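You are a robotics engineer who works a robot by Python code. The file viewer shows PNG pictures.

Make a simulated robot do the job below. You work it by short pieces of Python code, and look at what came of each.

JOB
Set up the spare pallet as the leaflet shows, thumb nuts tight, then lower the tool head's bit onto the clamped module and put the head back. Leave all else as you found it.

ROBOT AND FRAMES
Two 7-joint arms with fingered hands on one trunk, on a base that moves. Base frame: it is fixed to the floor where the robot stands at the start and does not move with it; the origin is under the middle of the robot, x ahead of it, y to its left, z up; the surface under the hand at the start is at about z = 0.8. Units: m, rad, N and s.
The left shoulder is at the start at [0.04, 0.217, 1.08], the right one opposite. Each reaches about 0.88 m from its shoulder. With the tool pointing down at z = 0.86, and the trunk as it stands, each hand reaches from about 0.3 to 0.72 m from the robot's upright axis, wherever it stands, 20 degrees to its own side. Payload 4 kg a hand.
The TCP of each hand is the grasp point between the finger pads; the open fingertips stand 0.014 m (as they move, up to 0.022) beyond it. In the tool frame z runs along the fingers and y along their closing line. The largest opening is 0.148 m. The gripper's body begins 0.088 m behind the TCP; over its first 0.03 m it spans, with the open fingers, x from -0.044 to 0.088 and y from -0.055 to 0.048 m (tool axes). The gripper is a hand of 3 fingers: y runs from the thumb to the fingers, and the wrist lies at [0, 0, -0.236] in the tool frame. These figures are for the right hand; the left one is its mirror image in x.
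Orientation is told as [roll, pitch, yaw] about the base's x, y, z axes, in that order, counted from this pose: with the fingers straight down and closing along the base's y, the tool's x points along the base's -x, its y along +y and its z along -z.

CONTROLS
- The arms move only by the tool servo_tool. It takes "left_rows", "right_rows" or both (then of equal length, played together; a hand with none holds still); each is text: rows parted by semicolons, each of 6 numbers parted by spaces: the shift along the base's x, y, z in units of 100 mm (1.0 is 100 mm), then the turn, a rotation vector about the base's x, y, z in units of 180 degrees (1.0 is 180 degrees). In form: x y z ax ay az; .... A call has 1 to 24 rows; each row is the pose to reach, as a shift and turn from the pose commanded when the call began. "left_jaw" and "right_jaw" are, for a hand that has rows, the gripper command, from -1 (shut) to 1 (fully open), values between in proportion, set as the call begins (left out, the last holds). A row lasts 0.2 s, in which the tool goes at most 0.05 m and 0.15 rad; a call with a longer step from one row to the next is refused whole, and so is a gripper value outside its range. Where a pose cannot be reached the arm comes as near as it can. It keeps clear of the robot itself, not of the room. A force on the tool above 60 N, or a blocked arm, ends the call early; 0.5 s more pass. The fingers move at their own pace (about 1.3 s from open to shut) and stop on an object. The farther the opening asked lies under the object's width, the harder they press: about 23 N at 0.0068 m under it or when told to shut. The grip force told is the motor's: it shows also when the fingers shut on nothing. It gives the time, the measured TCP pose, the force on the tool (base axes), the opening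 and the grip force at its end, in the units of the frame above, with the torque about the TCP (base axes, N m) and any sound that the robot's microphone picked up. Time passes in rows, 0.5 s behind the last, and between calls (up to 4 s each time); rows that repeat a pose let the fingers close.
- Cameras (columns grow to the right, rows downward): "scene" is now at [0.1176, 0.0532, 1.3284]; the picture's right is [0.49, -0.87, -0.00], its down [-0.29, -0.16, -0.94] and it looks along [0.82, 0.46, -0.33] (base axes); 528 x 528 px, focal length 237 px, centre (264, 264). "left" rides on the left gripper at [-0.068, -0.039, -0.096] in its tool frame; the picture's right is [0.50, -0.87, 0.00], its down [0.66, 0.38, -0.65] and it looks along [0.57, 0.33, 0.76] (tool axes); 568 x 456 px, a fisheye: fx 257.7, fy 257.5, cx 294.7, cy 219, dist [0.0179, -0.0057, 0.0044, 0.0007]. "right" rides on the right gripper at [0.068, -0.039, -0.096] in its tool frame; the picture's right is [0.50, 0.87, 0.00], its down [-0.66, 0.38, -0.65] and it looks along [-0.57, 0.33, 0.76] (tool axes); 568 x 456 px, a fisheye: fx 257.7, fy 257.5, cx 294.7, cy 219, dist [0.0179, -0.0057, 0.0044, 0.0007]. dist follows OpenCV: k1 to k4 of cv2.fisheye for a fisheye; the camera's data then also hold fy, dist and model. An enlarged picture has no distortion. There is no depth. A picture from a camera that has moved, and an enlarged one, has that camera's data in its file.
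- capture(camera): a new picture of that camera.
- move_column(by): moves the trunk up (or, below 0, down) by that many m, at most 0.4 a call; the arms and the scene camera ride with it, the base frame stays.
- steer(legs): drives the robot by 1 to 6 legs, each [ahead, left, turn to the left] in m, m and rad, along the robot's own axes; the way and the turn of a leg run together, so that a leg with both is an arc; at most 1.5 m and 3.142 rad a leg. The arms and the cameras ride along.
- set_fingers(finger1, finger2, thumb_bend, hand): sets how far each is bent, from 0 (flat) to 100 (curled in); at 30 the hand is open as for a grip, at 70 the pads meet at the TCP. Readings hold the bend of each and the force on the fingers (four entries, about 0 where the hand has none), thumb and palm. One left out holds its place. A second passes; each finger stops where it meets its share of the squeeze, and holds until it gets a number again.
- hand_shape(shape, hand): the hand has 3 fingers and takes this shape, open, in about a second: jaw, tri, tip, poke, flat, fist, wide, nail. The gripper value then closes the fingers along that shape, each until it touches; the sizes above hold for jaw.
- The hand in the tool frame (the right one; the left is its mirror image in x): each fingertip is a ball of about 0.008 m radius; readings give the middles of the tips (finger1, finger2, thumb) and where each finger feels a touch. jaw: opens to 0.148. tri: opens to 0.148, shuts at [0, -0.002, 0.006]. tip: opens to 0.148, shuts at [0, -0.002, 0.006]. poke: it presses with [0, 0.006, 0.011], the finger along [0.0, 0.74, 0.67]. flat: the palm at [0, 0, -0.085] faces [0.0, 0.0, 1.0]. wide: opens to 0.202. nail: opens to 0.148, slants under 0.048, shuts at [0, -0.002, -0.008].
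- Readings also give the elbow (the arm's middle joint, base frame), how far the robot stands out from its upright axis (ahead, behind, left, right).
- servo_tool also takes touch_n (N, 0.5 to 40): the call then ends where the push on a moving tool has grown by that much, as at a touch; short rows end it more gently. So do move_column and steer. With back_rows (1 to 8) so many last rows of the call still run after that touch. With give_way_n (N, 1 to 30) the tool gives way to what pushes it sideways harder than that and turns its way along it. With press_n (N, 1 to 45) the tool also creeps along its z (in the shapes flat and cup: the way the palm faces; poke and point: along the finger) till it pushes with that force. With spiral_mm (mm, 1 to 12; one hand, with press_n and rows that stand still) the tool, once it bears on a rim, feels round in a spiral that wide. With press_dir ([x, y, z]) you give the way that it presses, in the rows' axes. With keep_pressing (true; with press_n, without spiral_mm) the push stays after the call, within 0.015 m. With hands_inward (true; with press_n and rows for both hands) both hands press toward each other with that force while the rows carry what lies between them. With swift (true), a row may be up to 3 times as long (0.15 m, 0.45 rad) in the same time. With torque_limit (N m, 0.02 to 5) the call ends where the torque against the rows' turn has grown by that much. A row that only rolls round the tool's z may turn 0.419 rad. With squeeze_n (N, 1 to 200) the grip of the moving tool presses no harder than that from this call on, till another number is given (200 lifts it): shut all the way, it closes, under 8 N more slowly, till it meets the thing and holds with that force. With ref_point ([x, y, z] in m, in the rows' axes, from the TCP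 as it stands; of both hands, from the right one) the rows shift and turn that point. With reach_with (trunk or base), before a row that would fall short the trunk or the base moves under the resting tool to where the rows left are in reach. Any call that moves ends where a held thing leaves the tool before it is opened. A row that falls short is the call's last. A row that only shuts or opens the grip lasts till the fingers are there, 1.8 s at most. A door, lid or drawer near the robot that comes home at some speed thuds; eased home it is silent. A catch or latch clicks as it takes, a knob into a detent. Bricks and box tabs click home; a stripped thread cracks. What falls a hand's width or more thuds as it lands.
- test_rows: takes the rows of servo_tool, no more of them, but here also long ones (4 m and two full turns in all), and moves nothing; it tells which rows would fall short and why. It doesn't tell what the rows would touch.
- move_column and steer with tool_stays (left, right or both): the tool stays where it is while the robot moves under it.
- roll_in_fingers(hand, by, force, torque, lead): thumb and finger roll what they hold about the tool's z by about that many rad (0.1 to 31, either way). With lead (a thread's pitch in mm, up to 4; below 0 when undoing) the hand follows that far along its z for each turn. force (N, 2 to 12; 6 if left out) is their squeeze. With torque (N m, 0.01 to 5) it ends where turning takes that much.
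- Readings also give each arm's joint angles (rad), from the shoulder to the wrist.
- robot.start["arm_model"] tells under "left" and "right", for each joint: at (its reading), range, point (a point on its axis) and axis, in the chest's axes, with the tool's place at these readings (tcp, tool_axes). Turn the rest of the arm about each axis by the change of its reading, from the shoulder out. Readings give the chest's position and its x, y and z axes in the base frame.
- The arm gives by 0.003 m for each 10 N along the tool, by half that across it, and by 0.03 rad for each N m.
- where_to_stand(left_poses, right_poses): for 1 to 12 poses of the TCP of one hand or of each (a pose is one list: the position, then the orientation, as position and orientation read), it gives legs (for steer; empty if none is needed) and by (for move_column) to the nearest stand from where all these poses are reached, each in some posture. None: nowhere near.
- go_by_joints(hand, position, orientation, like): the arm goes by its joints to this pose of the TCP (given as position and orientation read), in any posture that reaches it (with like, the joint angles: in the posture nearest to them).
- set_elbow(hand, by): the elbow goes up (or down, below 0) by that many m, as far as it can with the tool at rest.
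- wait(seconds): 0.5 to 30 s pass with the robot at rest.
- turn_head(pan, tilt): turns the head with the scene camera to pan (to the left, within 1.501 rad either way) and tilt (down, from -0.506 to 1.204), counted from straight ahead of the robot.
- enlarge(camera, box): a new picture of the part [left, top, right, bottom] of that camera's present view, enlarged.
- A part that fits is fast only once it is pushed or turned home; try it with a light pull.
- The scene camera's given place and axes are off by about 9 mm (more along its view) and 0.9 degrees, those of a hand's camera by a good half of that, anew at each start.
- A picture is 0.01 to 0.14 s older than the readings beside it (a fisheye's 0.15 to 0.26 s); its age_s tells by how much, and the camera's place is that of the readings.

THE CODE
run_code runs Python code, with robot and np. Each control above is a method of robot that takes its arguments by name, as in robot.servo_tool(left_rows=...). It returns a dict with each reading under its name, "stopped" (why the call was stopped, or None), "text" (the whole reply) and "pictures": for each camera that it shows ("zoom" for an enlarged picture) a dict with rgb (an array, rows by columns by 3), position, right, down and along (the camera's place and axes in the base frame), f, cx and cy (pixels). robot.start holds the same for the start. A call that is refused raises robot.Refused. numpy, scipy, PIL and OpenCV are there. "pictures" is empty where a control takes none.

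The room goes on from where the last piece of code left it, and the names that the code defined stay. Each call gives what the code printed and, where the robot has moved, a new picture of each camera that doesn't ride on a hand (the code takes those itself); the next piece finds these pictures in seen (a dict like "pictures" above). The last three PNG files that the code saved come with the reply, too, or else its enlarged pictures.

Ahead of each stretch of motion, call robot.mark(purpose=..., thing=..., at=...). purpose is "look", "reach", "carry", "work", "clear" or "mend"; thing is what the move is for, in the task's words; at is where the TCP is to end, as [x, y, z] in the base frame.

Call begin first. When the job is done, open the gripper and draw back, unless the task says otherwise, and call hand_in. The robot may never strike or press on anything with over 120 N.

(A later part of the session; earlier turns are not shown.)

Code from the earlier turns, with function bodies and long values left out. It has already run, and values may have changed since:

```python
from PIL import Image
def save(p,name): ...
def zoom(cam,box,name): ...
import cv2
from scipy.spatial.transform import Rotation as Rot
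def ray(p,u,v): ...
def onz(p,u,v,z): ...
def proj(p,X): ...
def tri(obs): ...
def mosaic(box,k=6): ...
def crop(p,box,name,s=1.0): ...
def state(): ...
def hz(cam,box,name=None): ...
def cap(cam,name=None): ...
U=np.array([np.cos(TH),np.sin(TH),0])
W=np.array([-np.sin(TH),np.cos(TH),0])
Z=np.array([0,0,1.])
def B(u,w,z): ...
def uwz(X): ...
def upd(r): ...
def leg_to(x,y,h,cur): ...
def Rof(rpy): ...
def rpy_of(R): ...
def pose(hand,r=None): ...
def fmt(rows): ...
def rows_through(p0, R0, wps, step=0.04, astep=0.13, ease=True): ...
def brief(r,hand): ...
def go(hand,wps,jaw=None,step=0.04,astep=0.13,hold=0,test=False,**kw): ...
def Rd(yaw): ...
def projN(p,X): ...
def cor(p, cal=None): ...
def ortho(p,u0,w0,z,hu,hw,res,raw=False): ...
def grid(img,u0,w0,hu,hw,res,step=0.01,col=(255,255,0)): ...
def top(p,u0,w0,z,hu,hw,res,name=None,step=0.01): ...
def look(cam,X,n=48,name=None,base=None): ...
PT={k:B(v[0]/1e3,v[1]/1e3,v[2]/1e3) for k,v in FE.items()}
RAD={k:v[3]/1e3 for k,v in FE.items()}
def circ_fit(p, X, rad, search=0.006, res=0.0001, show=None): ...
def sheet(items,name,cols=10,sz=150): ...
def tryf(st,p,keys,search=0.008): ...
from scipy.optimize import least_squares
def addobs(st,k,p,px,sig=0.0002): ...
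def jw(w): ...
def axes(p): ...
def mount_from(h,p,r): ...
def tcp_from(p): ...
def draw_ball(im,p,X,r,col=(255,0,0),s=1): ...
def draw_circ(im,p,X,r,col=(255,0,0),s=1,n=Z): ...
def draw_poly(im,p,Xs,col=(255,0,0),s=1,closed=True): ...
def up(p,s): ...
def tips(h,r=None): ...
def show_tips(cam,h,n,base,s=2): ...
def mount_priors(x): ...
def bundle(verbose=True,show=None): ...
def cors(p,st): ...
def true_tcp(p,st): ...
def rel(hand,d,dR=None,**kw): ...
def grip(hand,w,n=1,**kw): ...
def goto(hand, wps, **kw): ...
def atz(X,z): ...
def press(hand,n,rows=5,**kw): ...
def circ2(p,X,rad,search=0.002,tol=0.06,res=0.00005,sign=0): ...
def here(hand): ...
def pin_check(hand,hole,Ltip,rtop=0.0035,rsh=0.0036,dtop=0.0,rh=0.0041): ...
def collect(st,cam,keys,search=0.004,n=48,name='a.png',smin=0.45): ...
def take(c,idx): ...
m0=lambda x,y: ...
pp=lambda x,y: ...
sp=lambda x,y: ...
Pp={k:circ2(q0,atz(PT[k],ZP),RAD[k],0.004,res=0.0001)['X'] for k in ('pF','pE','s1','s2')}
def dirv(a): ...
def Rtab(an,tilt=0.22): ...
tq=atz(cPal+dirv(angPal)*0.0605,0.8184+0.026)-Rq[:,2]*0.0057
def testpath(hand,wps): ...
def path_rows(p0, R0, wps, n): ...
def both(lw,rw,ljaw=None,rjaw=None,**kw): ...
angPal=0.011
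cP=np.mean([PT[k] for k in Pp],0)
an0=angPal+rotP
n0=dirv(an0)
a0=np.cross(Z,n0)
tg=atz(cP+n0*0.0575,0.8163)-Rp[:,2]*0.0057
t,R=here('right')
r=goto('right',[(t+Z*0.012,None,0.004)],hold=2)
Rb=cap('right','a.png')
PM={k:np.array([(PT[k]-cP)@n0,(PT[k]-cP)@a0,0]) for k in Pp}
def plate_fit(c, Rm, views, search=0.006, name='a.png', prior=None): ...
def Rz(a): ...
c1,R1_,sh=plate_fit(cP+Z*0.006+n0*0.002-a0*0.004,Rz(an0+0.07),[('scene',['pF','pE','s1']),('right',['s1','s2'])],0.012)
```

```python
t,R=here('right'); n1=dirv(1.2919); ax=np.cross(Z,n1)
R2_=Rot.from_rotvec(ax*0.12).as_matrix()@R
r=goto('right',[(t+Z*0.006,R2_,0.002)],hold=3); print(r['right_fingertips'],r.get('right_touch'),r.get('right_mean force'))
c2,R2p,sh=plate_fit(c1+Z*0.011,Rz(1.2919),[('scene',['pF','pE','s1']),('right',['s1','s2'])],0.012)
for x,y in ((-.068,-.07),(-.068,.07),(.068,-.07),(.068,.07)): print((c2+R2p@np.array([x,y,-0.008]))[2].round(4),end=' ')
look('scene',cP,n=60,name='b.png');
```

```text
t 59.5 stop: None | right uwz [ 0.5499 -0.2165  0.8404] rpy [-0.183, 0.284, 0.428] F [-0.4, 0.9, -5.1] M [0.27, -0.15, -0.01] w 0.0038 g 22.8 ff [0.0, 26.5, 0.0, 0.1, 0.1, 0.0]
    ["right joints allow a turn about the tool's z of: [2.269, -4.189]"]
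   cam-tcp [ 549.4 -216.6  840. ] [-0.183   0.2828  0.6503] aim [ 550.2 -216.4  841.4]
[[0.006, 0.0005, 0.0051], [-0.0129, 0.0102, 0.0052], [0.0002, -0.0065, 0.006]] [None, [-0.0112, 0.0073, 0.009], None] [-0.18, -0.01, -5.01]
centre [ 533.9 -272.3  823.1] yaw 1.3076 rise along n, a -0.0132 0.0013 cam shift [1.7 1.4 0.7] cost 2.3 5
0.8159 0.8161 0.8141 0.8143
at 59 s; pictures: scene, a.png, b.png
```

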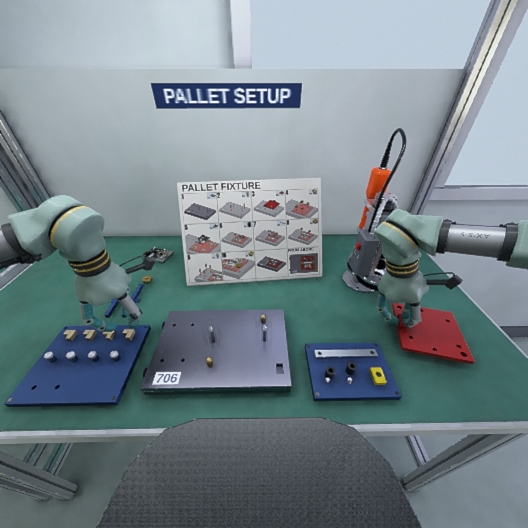

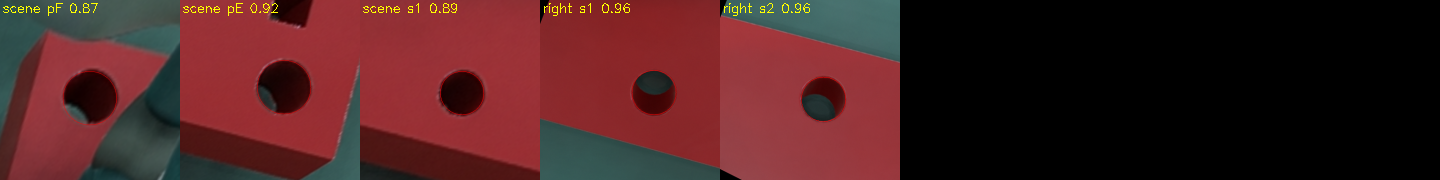

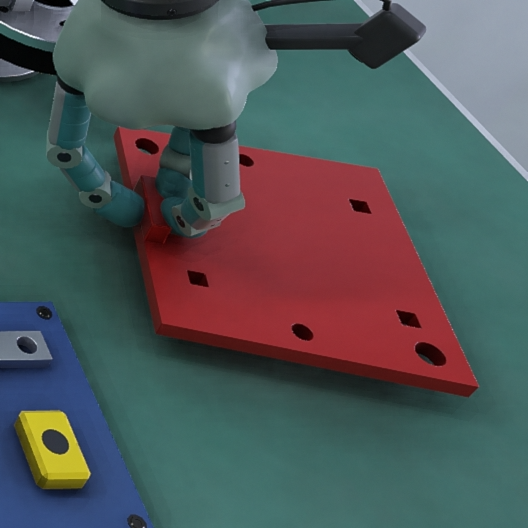

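```python
mE,mF=PM['pE'],PM['pF']; RPal=Rz(angPal); cPal=(PT['E']+PT['F'])/2-RPal@(mE+mF)/2
print(uwz(cPal)); S=cap('scene'); items=[]
for k,kk in (('s1','st1'),('s2','st2')):
    X=cPal+RPal@PM[k]; p=look('scene',atz(X,0.877),n=44,base=S); f=circ2(p,atz(X,0.877),0.003,0.007,tol=0.1); o,d=ray(cor(p),*f['px']); s=((X-o)@U)/(d@U); T=o+d*s
    print(k,uwz(X)*1e3,uwz(T)*1e3,f['r'],f['s']); items.append((k,f['im'])); PT[kk]=T; RAD[kk]=0.003
sheet(items,'a.png',2,300)
t,R=here('right')
def carry_pose(c,yaw):
    # TCP pose that puts the plate's centre at c with this yaw, level
    dR=Rz(yaw)@R2p.T; return c+dR@(t-c2),dR@R
wp=[carry_pose(atz(c2,0.85)-U*0.005,1.3),carry_pose(B(0.505,-0.24,0.885),1.2),carry_pose(B(0.485,-0.05,0.9),0.65),carry_pose(atz(cPal,0.9)-W*0.05,0.15),carry_pose(atz(cPal,0.893),angPal),carry_pose(atz(cPal,0.833),angPal)]
for w_ in wp: print(uwz(w_[0]),uwz(w_[0]-w_[1][:,2]*0.236))
testpath('right',wp)
```

```text
[0.5001 0.1766 0.8253]
s1 [500.5178 234.2958 825.2973] [500.5178 234.4518 877.6243] 0.0029000000000000002 0.7239402532577515
s2 [501.8002 118.9084 825.2973] [501.8002 118.9379 877.6871] 0.003 0.8453489542007446
[ 0.5447 -0.2169  0.8676] [ 0.5697 -0.1464  1.0915]
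[ 0.5262 -0.1864  0.9026] [ 0.5582 -0.1188  1.1265]
[ 0.5311 -0.0154  0.9176] [0.5937 0.0255 1.1415]
[0.5572 0.1348 0.9176] [0.6317 0.1407 1.1415]
[0.5578 0.1768 0.9106] [0.6324 0.1724 1.1345]
[0.5578 0.1768 0.8506] [0.6324 0.1724 1.0745]
every row is in reach
right fingertips at the last pose, as now bent (base frame): [[0.578, 0.055, 0.849], [0.597, 0.047, 0.842], [0.576, 0.045, 0.848]]
at 59 s; pictures: scene, a.png
```

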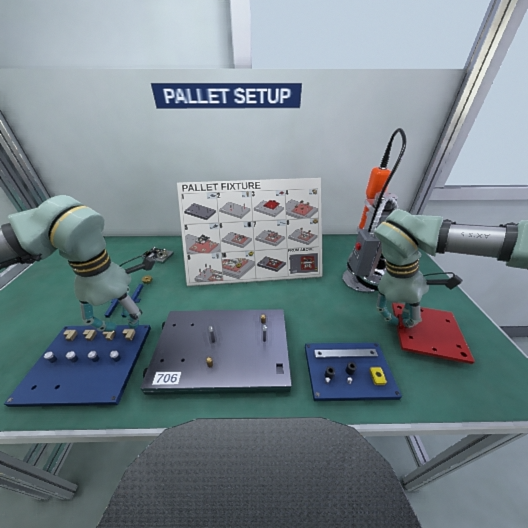

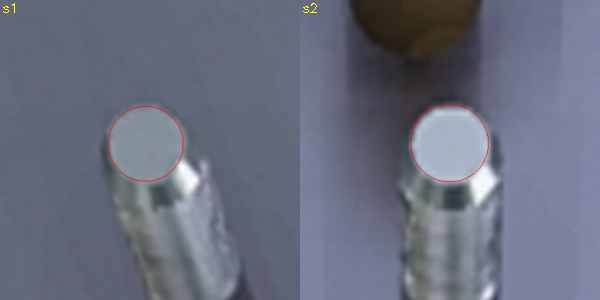

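```python
def smooth_rows(p0,R0,wps,n,ease=0.25,blend=1):
    fine=np.array([[0]*6]+path_rows(p0,R0,wps,240))
    if blend:
        from scipy.ndimage import gaussian_filter1d
        k=12; pad=np.vstack([2*fine[0]-fine[60:0:-1],fine,2*fine[-1]-fine[-2:-62:-1]]); fine=gaussian_filter1d(pad,k*blend,axis=0)[60:-60]
    x=np.linspace(0,1,401); v=np.minimum(1,np.minimum(x,1-x)/ease+0.15); s=np.concatenate([[0],np.cumsum((v[1:]+v[:-1])/2)]); s/=s[-1]
    ss=np.interp(np.arange(1,n+1)/n,x,s)*240
    return np.stack([np.interp(ss,np.arange(241),fine[:,j]) for j in range(6)],1)
def maxstep(rows):
    A=np.vstack([np.zeros(6),rows]); Rr=Rot.from_rotvec(A[:,3:]*np.pi)
    return np.linalg.norm(np.diff(A[:,:3],axis=0),axis=1).max()/10,(Rr[1:]*Rr[:-1].inv()).magnitude().max()
def flow(hand,wps,n=None,jaw=None,ease=0.15,blend=0.6,**kw):
    p0,R0=here(hand)
    if n is None:
        n=path_rows(p0,R0,wps,None)
        while True:
            a,b=maxstep(smooth_rows(p0,R0,wps,n,ease,blend))
            if a<0.049 and b<0.147: break
            n+=1
    rows=smooth_rows(p0,R0,wps,n,ease,blend); a={hand+'_rows':fmt(rows)}
    if jaw is not None: a[hand+'_jaw']=jaw
    r=upd(robot.servo_tool(**a,**kw)); brief(r,hand)
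    t,R=here(hand); print('   rows',n,'cam-tcp',(uwz(t)*1e3).round(1),'aim',(uwz(wps[-1][0])*1e3).round(1)); return r
wp=[carry_pose(atz(c2,0.85)-U*0.005,1.3),carry_pose(B(0.505,-0.24,0.888),1.2),carry_pose(B(0.485,-0.05,0.906),0.65),carry_pose(atz(cPal,0.906)-W*0.04,0.12),carry_pose(atz(cPal,0.897),angPal)]
r=flow('right',wp,n=22,ease=0.25)
c3,R3p,sh=plate_fit(atz(cPal,0.897),Rz(angPal),[('scene',['pF','pE','s1','s2']),('right',['s1','s2'])],0.012)
cap('right','b.png');
```

```text
t 65.3 stop: None | right uwz [0.5581 0.1772 0.9158] rpy [-0.177, 0.273, -0.87] F [1.0, -0.5, -5.4] M [-0.06, -0.26, -0.01] w 0.0039 g 23.5 ff [0.0, 26.6, 0.0, 0.0, 0.0, 0.0]
    ["right joints allow a turn about the tool's z of: [0.524, -5.585]"]
   rows 22 cam-tcp [558.3 177.2 914.9] aim [557.8 176.8 914.6]
centre [499.  177.1 896.8] yaw 0.024 rise along n, a 0.0001 -0.0031 cam shift [-0.2  0.3  1.4] cost 1.5 6
at 65 s; pictures: scene, a.png, b.png
```

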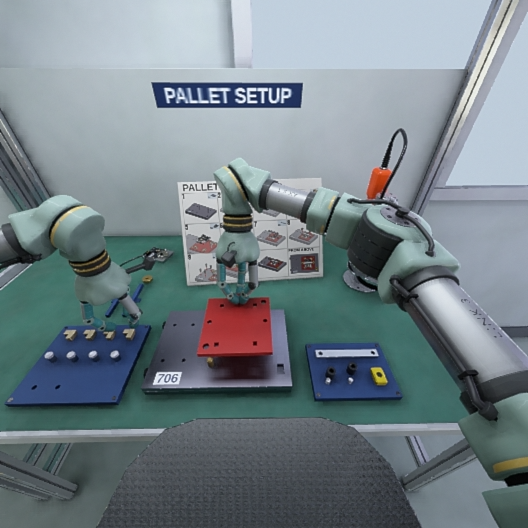

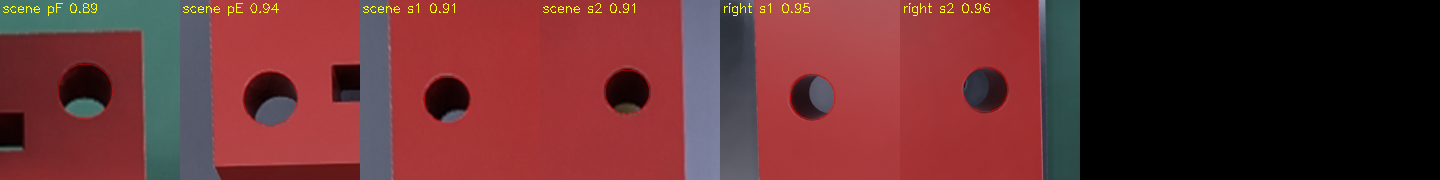

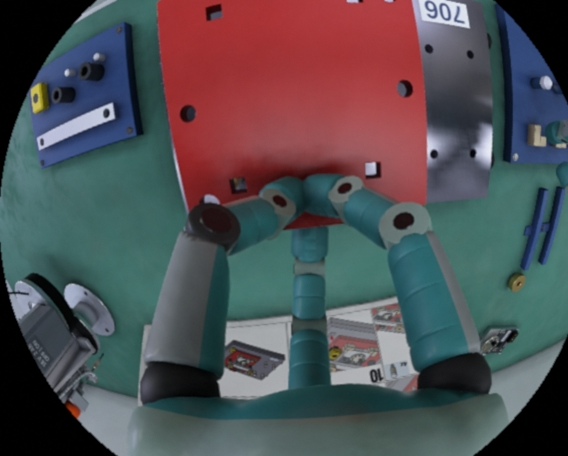

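```python
bR,cR=collect('R12','right',['A','Bh','C','D','r1','r2','b1','b2','tag','l2'],0.005,name='a.png')
take(cR,[i for i,c in enumerate(cR) if c[3]['s']>0.7])
bS,cS=collect('S12','scene',['A','C','D','r1','r3','tag','l4'],0.004,name='b.png')
take(cS,[i for i,c in enumerate(cS) if c[3]['s']>0.7])
bundle(False,show=['E','F','R12','S12','pF'])
R12={'mod':hz('right',[465,310,535,380]),'nut':hz('right',[490,255,550,315]),'head':hz('right',[0,260,130,430],'c.png')}
cPal=(PT['E']+PT['F'])/2-RPal@(mE+mF)/2
ob=[]
for cam,st,keys,b in (('scene','S12',['pF','pE','s1','s2'],bS),('right','R12',['s1','s2'],bR)):
    for k in keys:
        X=c3+R3p@PM[k]; p=cors(look(cam,X,n=44 if cam=='scene' else 40,base=b),st); f=circ2(p,X,RAD[k],0.004,tol=0.08,res=0.00007); ob.append((k,)+ray(p,*f['px']))
def res(x):
    R=Rot.from_rotvec(x[3:6]).as_matrix()@R3p
    return np.concatenate([((v:=c3+x[:3]+R@PM[k]-o)-d*(v@d))/0.0002 for k,o,d in ob])
o=least_squares(res,np.zeros(6)); c4=c3+o.x[:3]; R4p=Rot.from_rotvec(o.x[3:]).as_matrix()@R3p
print(uwz(c4)*1e3,np.arctan2(R4p[:,0]@W,R4p[:,0]@U),R4p[2,:2],o.cost,'target',uwz(cPal)*1e3)
d=uwz(PT['F']-PT['E']); yawT=np.arctan2(d[1],d[0])-np.arctan2(*(mF-mE)[[1,0]]); print(yawT)
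```

```text
A [-0.4 -1.2] 4.1 0.97 | Bh [-0.3 -0.9] 4.21 0.97 | C [ 0.3 -1.3] 3.99 0.96 | D [ 0.4 -1. ] 4.1 0.96 | r1 [0.5 0.8] 3.9 0.9 | r2 [0.9 2.7] 4.0 0.85 | b1 [0.8 1.2] 4.74 0.95 | b2 [1.1 2.3] 4.5 0.93 | tag [1.4 2.2] 5.84 0.95 | l2 [-0.5 -1.1] 4.0 0.95 | 
A [0.1 0. ] 3.99 0.93 | C [0. 0.] 3.99 0.9 | D [0.1 0.1] 3.99 0.92 | r1 [ 0.3 -0. ] 3.8 0.86 | r3 [0.  0.3] 4.0 0.88 | tag [0.1 0.2] 5.68 0.96 | l4 [0.1 0. ] 4.0 0.91 | 
scene [ -6.7   6.1   4.7   5.3   4.6 -10.7] +- [1.8 1.9 1.5 1.1 1.2 1.2]
left [-2.2 -1.9  2.2  6.7  2.5 -5.7] +- [2.9 2.3 1.8 0.4 0.9 1. ]
right [ 1.1  2.4 -0.7 -6.7 -1.3 -0.9] +- [1.8 1.6 1.8 0.4 0.7 1. ]
E [443.6 231.6 826.4] [0.5 0.5 1. ]
F [554.5 121.2 826.4] [0.5 0.5 1. ]
pF [ 599.9 -241.7  808.9] [0.9 0.8 0.9]
rms mm 0.16014904995389295 [('R0', 'l4', 0.6), ('M0', 'r4', 0.5), ('S8', 'tmp1', 0.49), ('L8', 'tmp1', 0.47), ('M1', 'l4', 0.46)]
R12 [ 0.2 -1.2  1.   0.   0.2 -1. ]
S12 [-0.2  0.   0.1  0.1 -0.1 -0.1]
mount [ 0.9 -1.1 -0.1  0.9 -0.4  1.2 -0.6 -0.7]
[498.9606 176.9349 897.8913] 0.022222473374517646 [ 0.0031 -0.0024] 1.637033587149998 target [500.0684 176.4213 826.425 ]
0.010492305064305651
at 65 s; pictures: a.png, b.png, c.png
```

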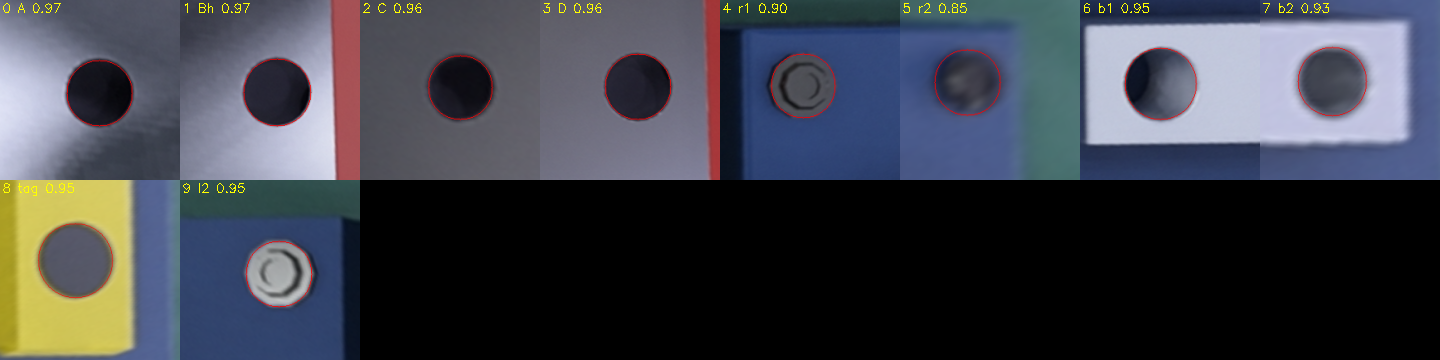

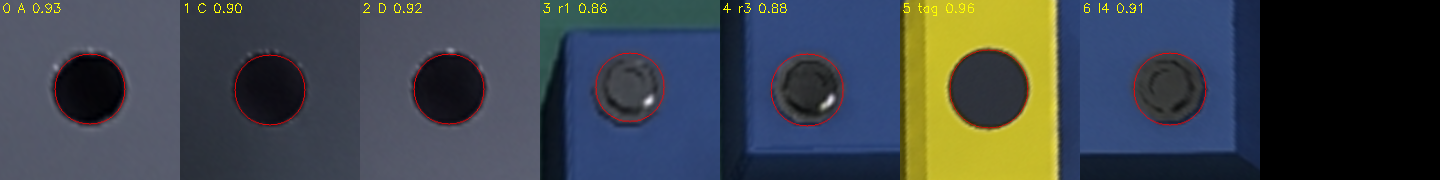

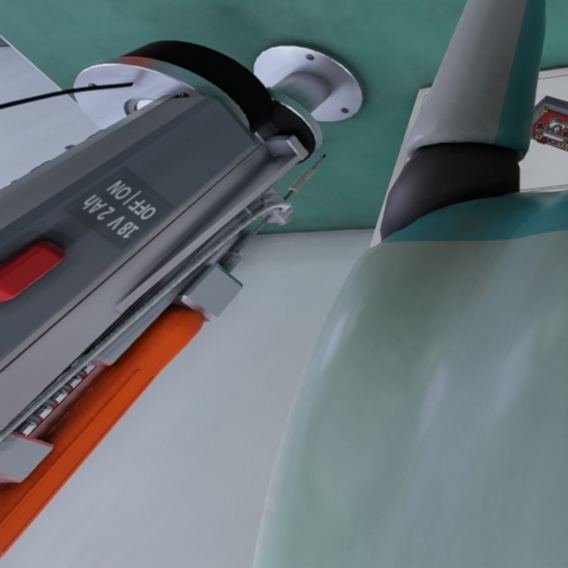

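```python
for nme,box in dict(h1=[30,270,125,365],h2=[0,330,95,425],leaf1=[215,315,310,410],leaf2=[320,295,415,390]).items(): R12[nme]=hz('right',box)
t,R=here('right'); c2,R2p=c4,R4p
robot.mark(purpose='work',thing='red adapter plate onto studs and pins',at=list(carry_pose(atz(cPal,0.8345),yawT)[0]))
w1=carry_pose(atz(cPal,0.893),yawT); w2=carry_pose(atz(cPal,0.872),yawT)
r=goto('right',[w1+(0.003,),w2+(0.003,)],touch_n=3)
c3,R3p,sh=plate_fit(atz(cPal,0.872),Rz(angPal),[('scene',['pF','pE'])],0.012)
look('scene',atz(cPal,0.87),n=52,name='b.png');cap('right','c.png');
```

```text
t 67.6 stop: None | right uwz [0.5586 0.1756 0.889 ] rpy [-0.175, 0.275, -0.88] F [0.5, -0.5, -4.9] M [-0.06, -0.29, -0.01] w 0.0039 g 22.6 ff [0.1, 26.6, 0.1, 0.0, 0.0, 0.0]
    ["right joints allow a turn about the tool's z of: [0.524, -5.585]"]
   cam-tcp [558.3 175.7 889.2] [-0.1758  0.2755 -0.6573] aim [559.4 176.  888.9]
centre [499.4 175.9 871.7] yaw 0.008 rise along n, a 0.0025 -0.0025 cam shift [0. 0. 0.] cost 0.0 2
at 68 s; pictures: scene, a.png, b.png, c.png
```

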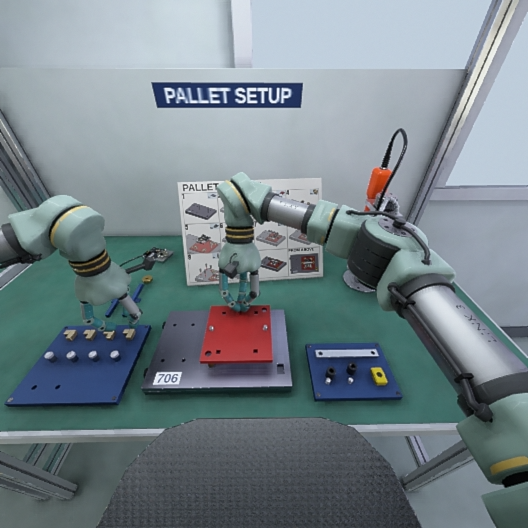

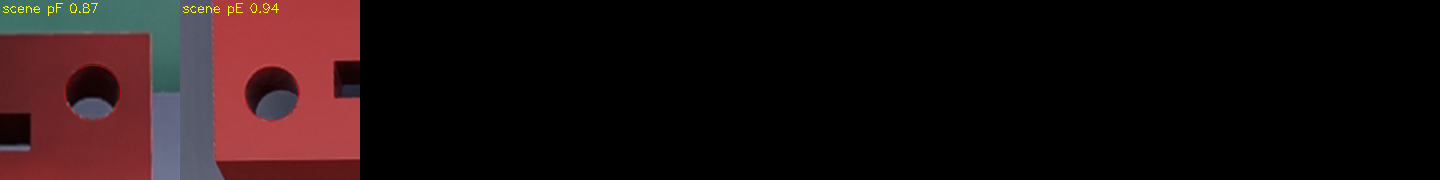

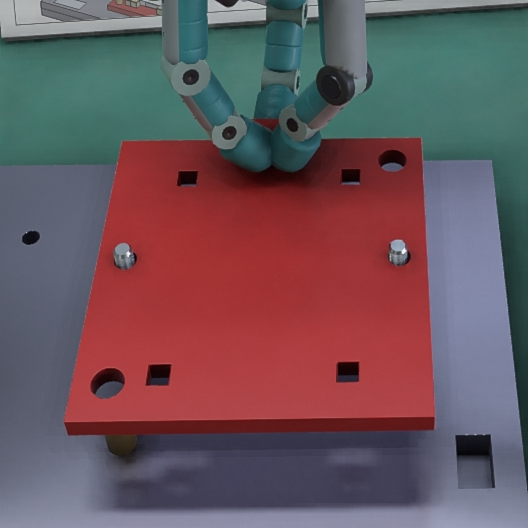

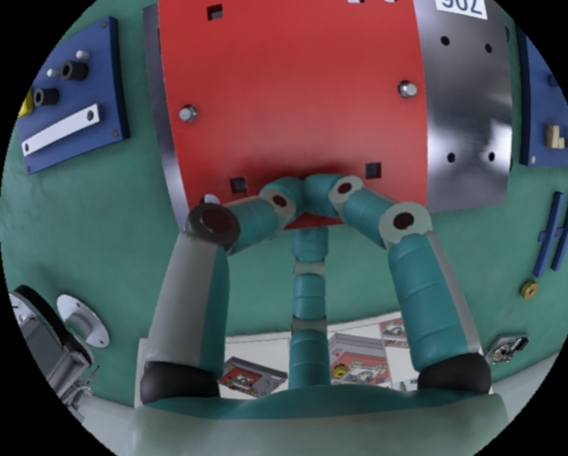

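```python
t,R=here('right'); a=t+B(0.0005,0.0005,0)
r=goto('right',[(a-Z*0.004,None,0.004),(a-Z*0.040,None,0.004)],touch_n=5)
look('scene',atz(cPal,0.835),n=52,name='b.png');
```

```text
t 70.6 stop: stopped in row 11 (right hand): the force on the tool changed by as much as was asked; the commanded pose now lies on the row's line, as far along as the tool got | right uwz [0.5603 0.1759 0.8533] rpy [-0.177, 0.274, -0.88] F [-0.5, 0.2, -4.8] M [-0.02, -0.26, 0.01] w 0.0039 g 22.9 ff [0.0, 25.3, 0.0, 0.0, 0.1, 0.0]
    ["right joints allow a turn about the tool's z of: [0.698, -5.585]", "stopped in row 11 (right hand): the force on the tool changed by as much as was asked; the commanded pose now lies on the row's line, as far along as the tool got"]
   cam-tcp [559.5 175.8 853.1] [-0.1781  0.2758 -0.6581] aim [558.8 176.2 849.2]
at 71 s; pictures: scene, b.png
```

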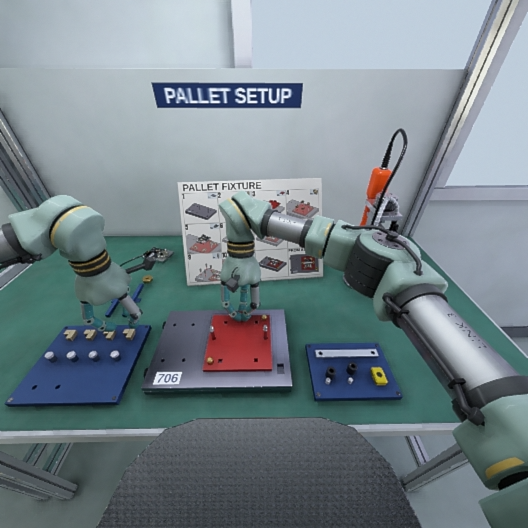

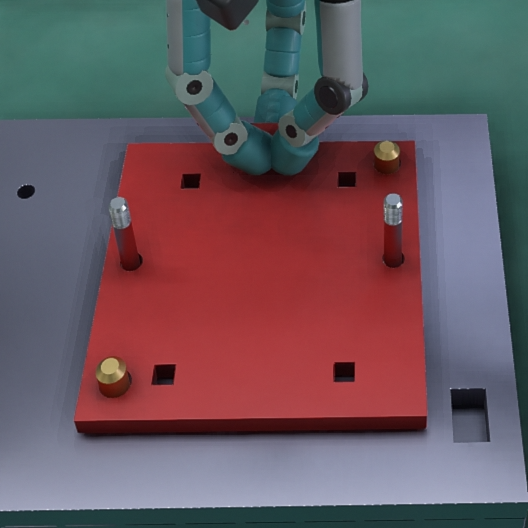

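```python
t,R=here('right')
r=goto('right',[(t-Z*0.0025,None)])
robot.mark(purpose='clear',thing='red adapter plate',at=list(B(0.47,-0.03,0.92)))
r=grip('right',0.027)
look('scene',atz(cPal,0.835),n=52,name='b.png');
```

```text
t 71.0 stop: None | right uwz [0.5604 0.1757 0.8531] rpy [-0.176, 0.274, -0.88] F [0.1, 1.2, 0.5] M [-0.04, -0.31, 0.0] w 0.0039 g 22.5 ff [0.1, 27.1, 0.0, 0.0, 0.1, 0.1]
    ["right joints allow a turn about the tool's z of: [0.698, -5.585]"]
   cam-tcp [560.4 175.8 852.8] [-0.1763  0.2749 -0.6572] aim [559.5 175.8 850.6]
t 73.7 stop: None | right uwz [0.5603 0.1758 0.8538] rpy [-0.179, 0.277, -0.879] F [-1.4, -0.4, -0.3] M [-0.01, 0.02, -0.02] w 0.028 g 0.1 ff [0.1, 0.0, 0.0, 0.0, 0.0, 0.1]
    ["right joints allow a turn about the tool's z of: [0.698, -5.585]"]
   tips [[0.0188, 0.0112, 0.0061], [-0.019, 0.0111, 0.0055], [-0.0003, -0.0218, 0.0068]]
at 74 s; pictures: scene, b.png
```

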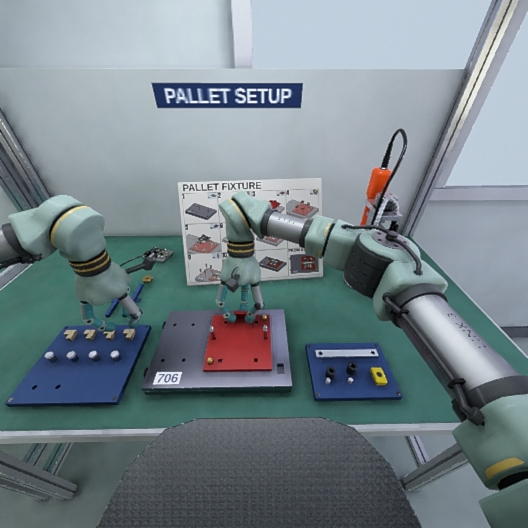

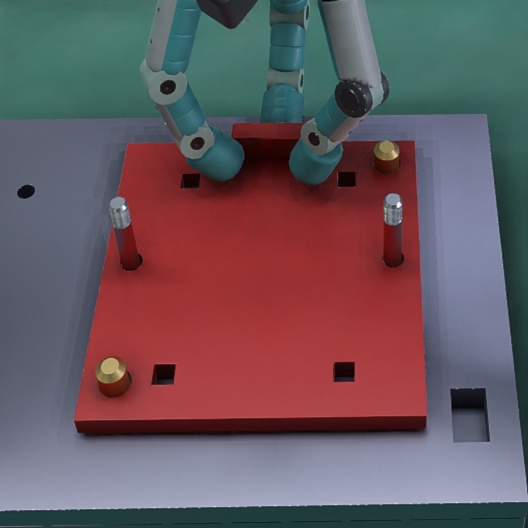

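```python
t,R=here('right')
r=flow('right',[(t+B(0.004,0,0.02),None,0.02),(t+B(0.0,-0.01,0.06),None),(B(0.47,0.04,0.92),Rd(-0.2)),(B(0.435,-0.035,0.915),Rd(0))])
M13=mosaic([140,296,316,384]); L13=cap('left','c.png')
top(M13,0.5,0.176,0.8344,0.08,0.08,0.00013,'a.png')
pb1=look('left',B(0.524,0.44,0.824),n=48,base=L13); top(pb1,0.524,0.44,0.8245,0.025,0.025,0.00006,'b.png',0.005);
```

```text
t 76.6 stop: None | right uwz [ 0.4328 -0.0339  0.9127] rpy [0.002, 0.003, -0.225] F [0.6, 0.3, -0.9] M [-0.01, 0.0, -0.01] w 0.0275 g 0.1 ff [0.0, 0.0, 0.0, 0.0, 0.0, 0.0]
    ["right joints allow a turn about the tool's z of: [1.047, -5.585]"]
   rows 9 cam-tcp [433.3 -34.1 912.5] aim [435. -35. 915.]
at 77 s; pictures: scene, c.png, a.png, b.png
```

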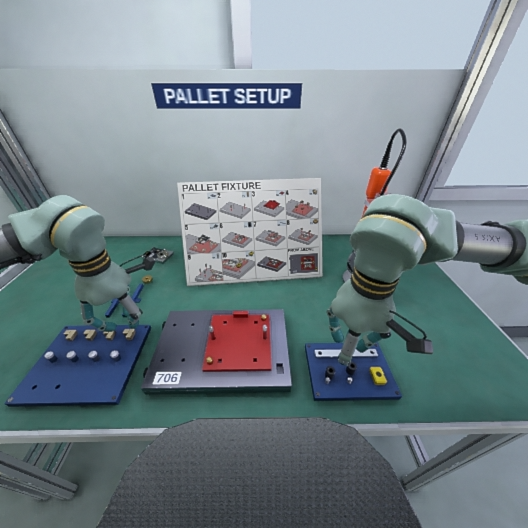

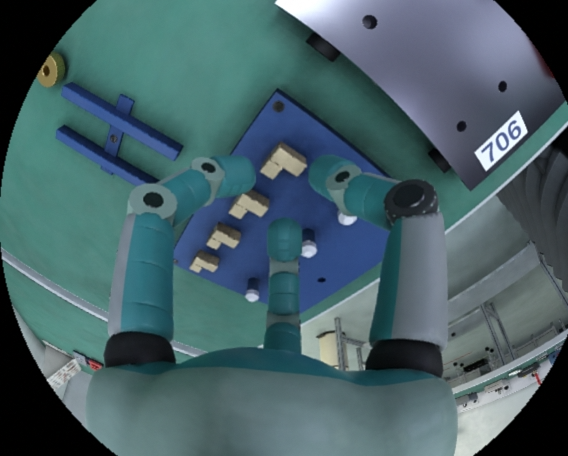

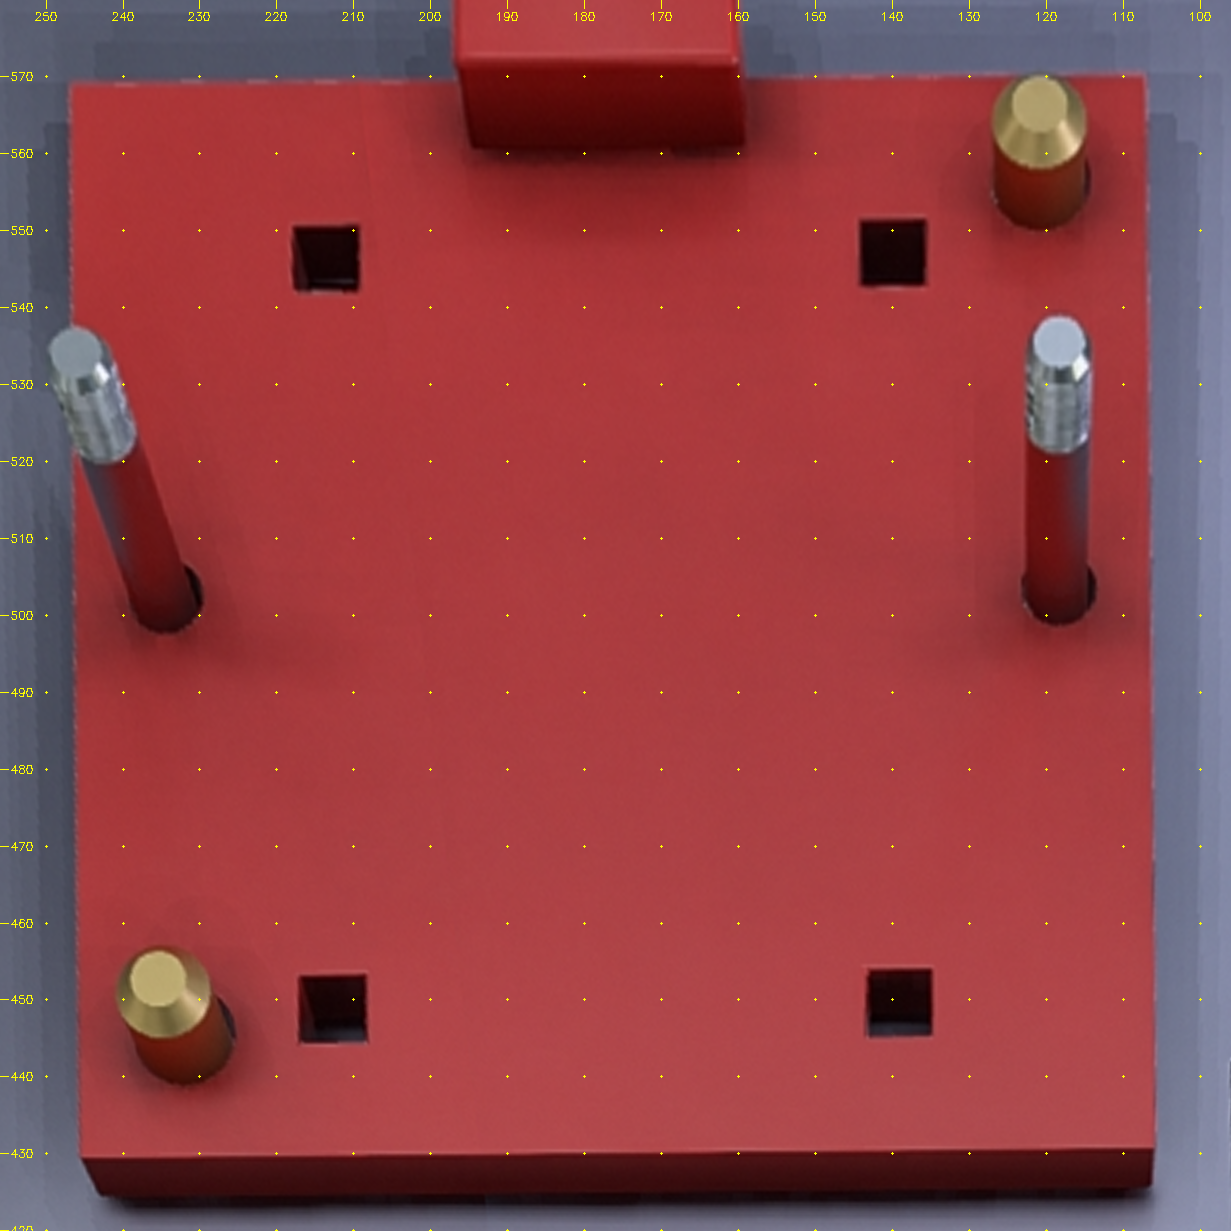

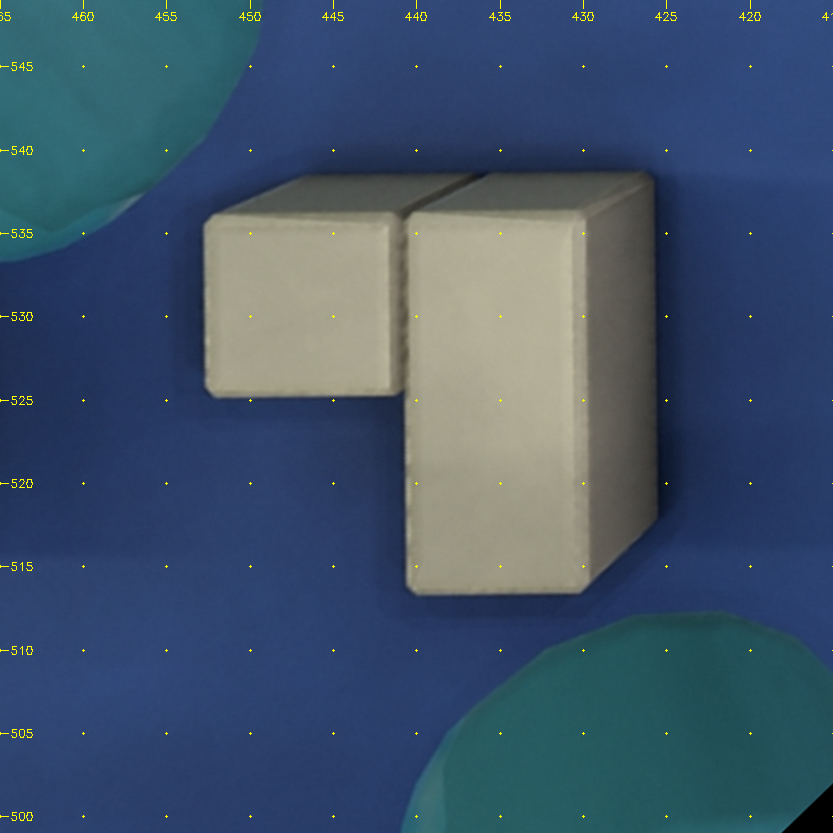

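```python
from scipy.ndimage import map_coordinates
from scipy.optimize import minimize
def fit_outline(p,segs,c,yaw,search=0.003,dyaw=0.06,res=0.00006,name=None,draw=None,verbose=True):
    u0,w0,z=uwz(c); S=np.array(segs,float); h=np.abs(S).max()*1.5+search+0.002
    im=ortho(p,u0,w0,z,h,h,res); g0=np.log(im.astype(np.float32)+12)
    pts=[];nr=[]
    for a,b in S:
        L=np.linalg.norm(b-a); n=max(4,int(L/0.0003)); t=(b-a)/L
        for s in np.linspace(0,1,n): pts.append(a+(b-a)*s); nr.append([-t[1],t[0]])
    pts=np.array(pts);nr=np.array(nr)
    def grads(sig):
        g=cv2.GaussianBlur(g0,(0,0),sig/res); return -cv2.Sobel(g,cv2.CV_32F,0,1)*sig/res/8,-cv2.Sobel(g,cv2.CV_32F,1,0)*sig/res/8
    def score(x,G):
        cs,sn=np.cos(yaw+x[2]),np.sin(yaw+x[2]); M=np.array([[cs,-sn],[sn,cs]]); P=pts@M.T+x[:2]; N=nr@M.T
        mx=((h-P[:,1])/res-.5).astype(np.float32)[None]; my=((h-P[:,0])/res-.5).astype(np.float32)[None]
        gu=cv2.remap(G[0],mx,my,cv2.INTER_LINEAR)[0]; gw=cv2.remap(G[1],mx,my,cv2.INTER_LINEAR)[0]
        d=np.linalg.norm(gu*N[:,:1]+gw*N[:,1:],axis=1); return float(np.mean(d/(d+0.15)))
    G=grads(0.00025); rr=np.arange(-search,search+1e-9,0.0003); ys=np.linspace(-dyaw,dyaw,max(1,int(dyaw*2*np.abs(S).max()/0.0004)|1)) if dyaw>0 else [0]
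    best=max((score(np.array([a,b,y]),G),a,b,y) for a in rr for b in rr for y in (ys if len(ys)>1 else [0]))
    G=grads(0.00012); sc=np.array([1e-3,1e-3,0.05 if dyaw>0 else 0]); x0=np.array(best[1:])
    o=minimize(lambda x:-score(x0+x*sc,G),np.zeros(3),method='Nelder-Mead',options=dict(initial_simplex=np.vstack([np.zeros(3),np.eye(3)*0.2]),xatol=0.005,fatol=1e-5)); x=x0+o.x*sc
    cs,sn=np.cos(yaw+x[2]),np.sin(yaw+x[2]); M=np.array([[cs,-sn],[sn,cs]]); v=im.copy()
    for a,b in S:
        q=[(int(((h-P[1])/res-.5)*16),int(((h-P[0])/res-.5)*16)) for P in (M@a+x[:2],M@b+x[:2])]; cv2.line(v,q[0],q[1],(0,255,0),1,cv2.LINE_AA,4)
    X=B(u0+x[0],w0+x[1],z)
    if name: Image.fromarray(v).save(name)
    if verbose: print('outline',(uwz(X)*1e3).round(2),'yaw',round(yaw+x[2],4),'score',round(-o.fun,2))
    return dict(X=X,yaw=yaw+x[2],s=-o.fun,im=v)
# corner block, about its peg (middle of the corner square); outer faces at +5.5 (u) and -5.5 (w)
mm=1e-3
LFAR=np.array([[(-5.5,6.2),(-5.5,16.5)],[(-6.2,5.5),(-16.5,5.5)],[(-17.4,4.5),(-17.4,-4.5)],[(-4.5,17.4),(4.5,17.4)]])*mm
LNEAR=np.array([[(5.5,-4.5),(5.5,16.5)],[(4.5,-5.5),(-16.5,-5.5)]])*mm
SQ=np.array([[(4.3,-3.5),(4.3,3.5)],[(-4.3,-3.5),(-4.3,3.5)],[(-3.5,4.3),(3.5,4.3)],[(-3.5,-4.3),(3.5,-4.3)]])*mm
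ZT=0.8125; ZPL=0.8344
HQ={}
for k,(u,w) in dict(BL=(546.3,213.4),BR=(547.1,139.8),FL=(448.7,212.5),FR=(449.6,139.0)).items():
    HQ[k]=fit_outline(M13,SQ,B(u*mm,w*mm,ZPL),0.01,0.001,0)['X']
yawQ=np.arctan2(*uwz(HQ['BL']+HQ['BR']-HQ['FL']-HQ['FR'])[[1,0]]); print(yawQ)
fb=fit_outline(pb1,np.vstack([LFAR,LNEAR]),B(0.5307,0.4352,0.8245),0.008,name='a.png')
def block_axis(fb,x):
    # hand axis for a grip turned by -x degrees from the block's diagonal
    an=np.radians(135-x); Rr=18.9; a=np.array([-10.2-Rr*np.cos(an),10.2-Rr*np.sin(an)])+np.array([-5.5,5.5])
    return fb['X']+(dirv(fb['yaw'])*a[0]+dirv(fb['yaw']+np.pi/2)*a[1])*mm, Rd(fb['yaw']+np.radians(-15-x))
A,RA=block_axis(fb,7); tc,Rc=tcp_from(L13); t,R=here('left'); dl=t-tc; print(uwz(A),uwz(dl))
robot.mark(purpose='reach',thing='first corner block',at=list(atz(A,0.829)))
r=goto('left',[(atz(A+dl,0.848),RA,0.013),(atz(A+dl,0.835),RA,0.006),(atz(A+dl,0.825),RA,0.002)],touch_n=2.5,jaw=jw(0.028))
print(r['left_fingertips'],r.get('left_touch'))
p=look('left',fb['X'],n=60,name='b.png')
```

```text
outline [546.41 213.67 834.4 ] yaw 0.01 score 0.7
outline [547.16 139.97 834.4 ] yaw 0.01 score 0.71
outline [448.77 212.8  834.4 ] yaw 0.01 score 0.74
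outline [449.62 139.07 834.4 ] yaw 0.01 score 0.7
0.009032497653435131
outline [530.8 435.3 824.5] yaw 0.0105 score 0.66
[0.5267 0.4361 0.8245] [ 0.0005  0.0007 -0.0009]
t 79.8 stop: stopped in row 10 (left hand): the force on the tool changed by as much as was asked; the commanded pose now lies on the row's line, as far along as the tool got | left uwz [0.5285 0.4377 0.8292] rpy [-0.001, 0.002, -0.595] F [-0.3, 0.0, 1.3] M [-0.02, -0.03, -0.02] w 0.0279 g 0.0 ff [0.6, 0.4, 0.0, 0.0, 0.0, 0.1]
    ["left joints allow a turn about the tool's z of: [1.396, -5.061]", "stopped in row 10 (left hand): the force on the tool changed by as much as was asked; the commanded pose now lies on the row's line, as far along as the tool got"]
   cam-tcp [527.7 437.5 828.6] [-0.0015  0.0022 -0.3729] aim [527.2 436.8 825. ]
[[-0.0188, 0.0112, 0.0059], [0.0192, 0.0107, 0.0054], [0.0002, -0.0227, 0.0062]] [[-0.0164, 0.0129, 0.0157], [0.0172, 0.0111, 0.0156], None]
at 80 s; pictures: scene, a.png, b.png
```

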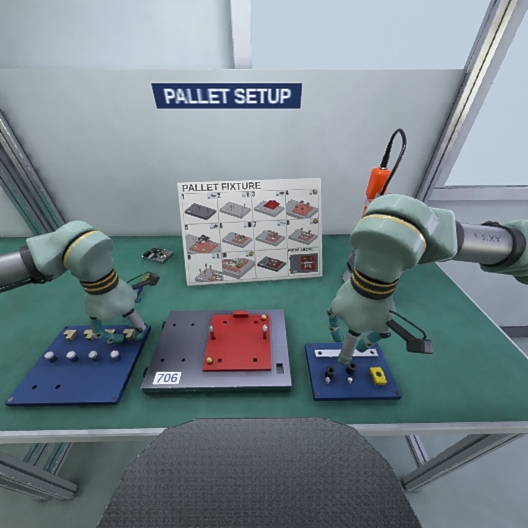

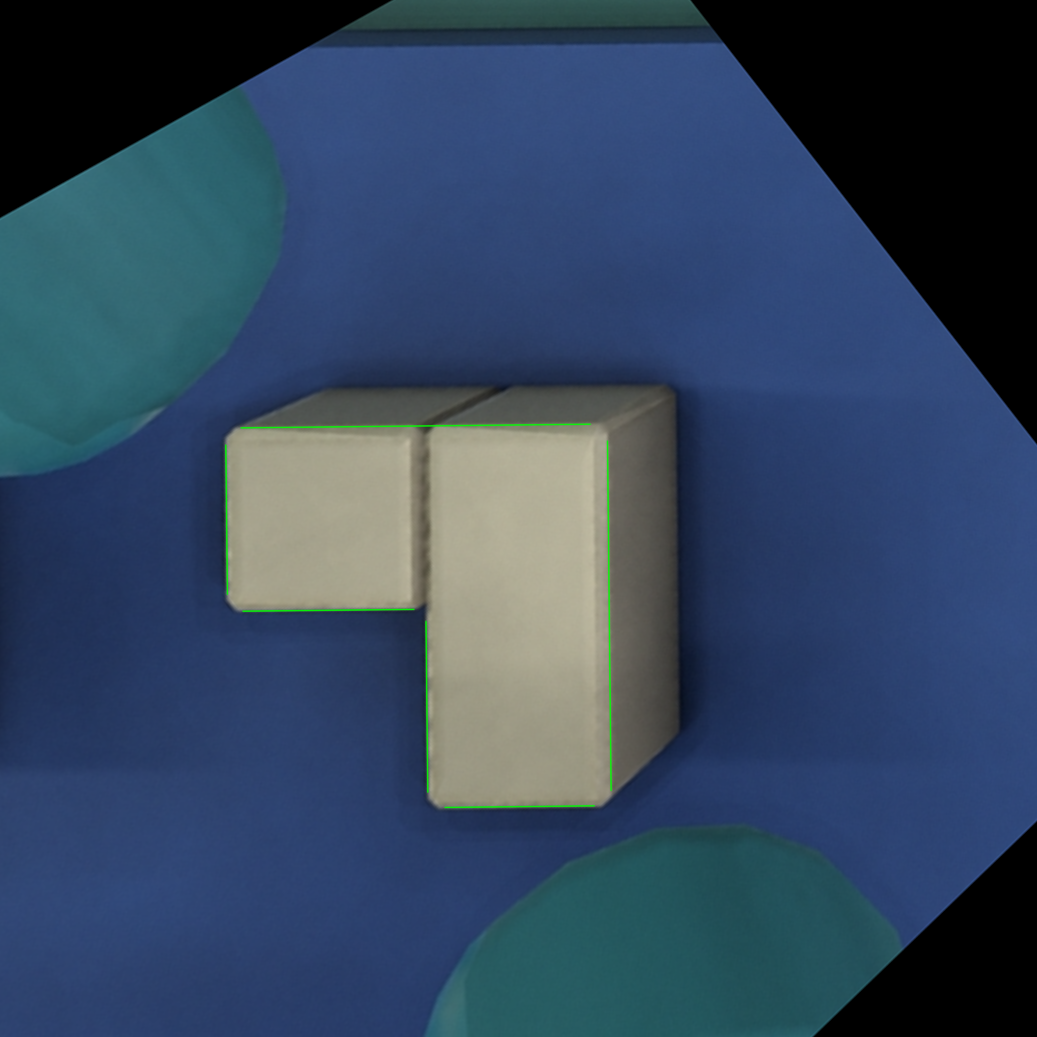

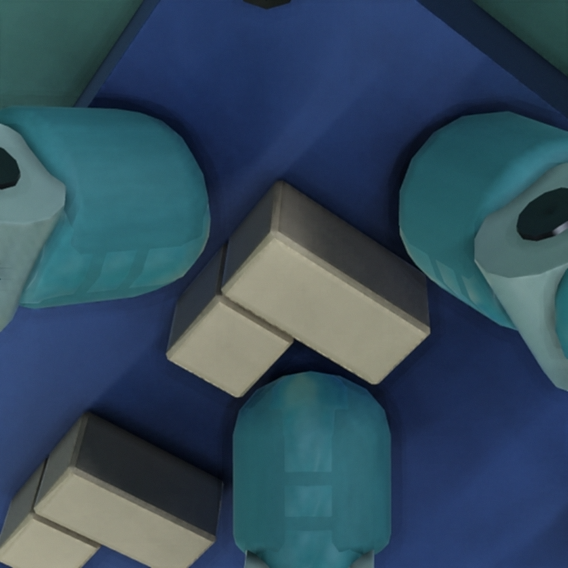

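```python
LALL=np.vstack([LFAR,LNEAR])
f0=fit_outline(p,LALL,fb['X'],fb['yaw']); A2,_=block_axis(f0,7); print('axis off',uwz(A2-tcp_from(p)[0])*1e3)
r=grip('left',0,squeeze_n=18); print(r.get('left_touch'))
p=look('left',fb['X'],n=48,name='b.png'); f1=fit_outline(p,LFAR,fb['X'],fb['yaw'],name='a.png'); print(uwz(tcp_from(p)[0])*1e3)
```

```text
outline [531.7  434.84 824.5 ] yaw 0.0092 score 0.69
axis off [ 0.7412 -1.6997 -3.5783]
t 80.6 stop: None | left uwz [0.5276 0.4384 0.8291] rpy [-0.001, 0.002, -0.595] F [1.2, -0.2, 2.8] M [0.05, -0.03, -0.01] w 0.011 g 9.2 ff [2.9, 2.7, 0.0, 0.1, 1.8, 0.0]
    ["left joints allow a turn about the tool's z of: [1.396, -5.061]"]
   tips [[-0.0144, 0.0079, 0.0059], [0.0133, 0.0078, 0.0063], [0.0, -0.0143, 0.0062]]
[[-0.0113, 0.0061, 0.0111], [0.0113, 0.0058, 0.0107], [0.0017, -0.0076, 0.0066]]
outline [530.37 434.69 824.5 ] yaw -0.0016 score 0.78
[526.1899 436.127  829.1913]
at 81 s; pictures: scene, b.png, a.png
```

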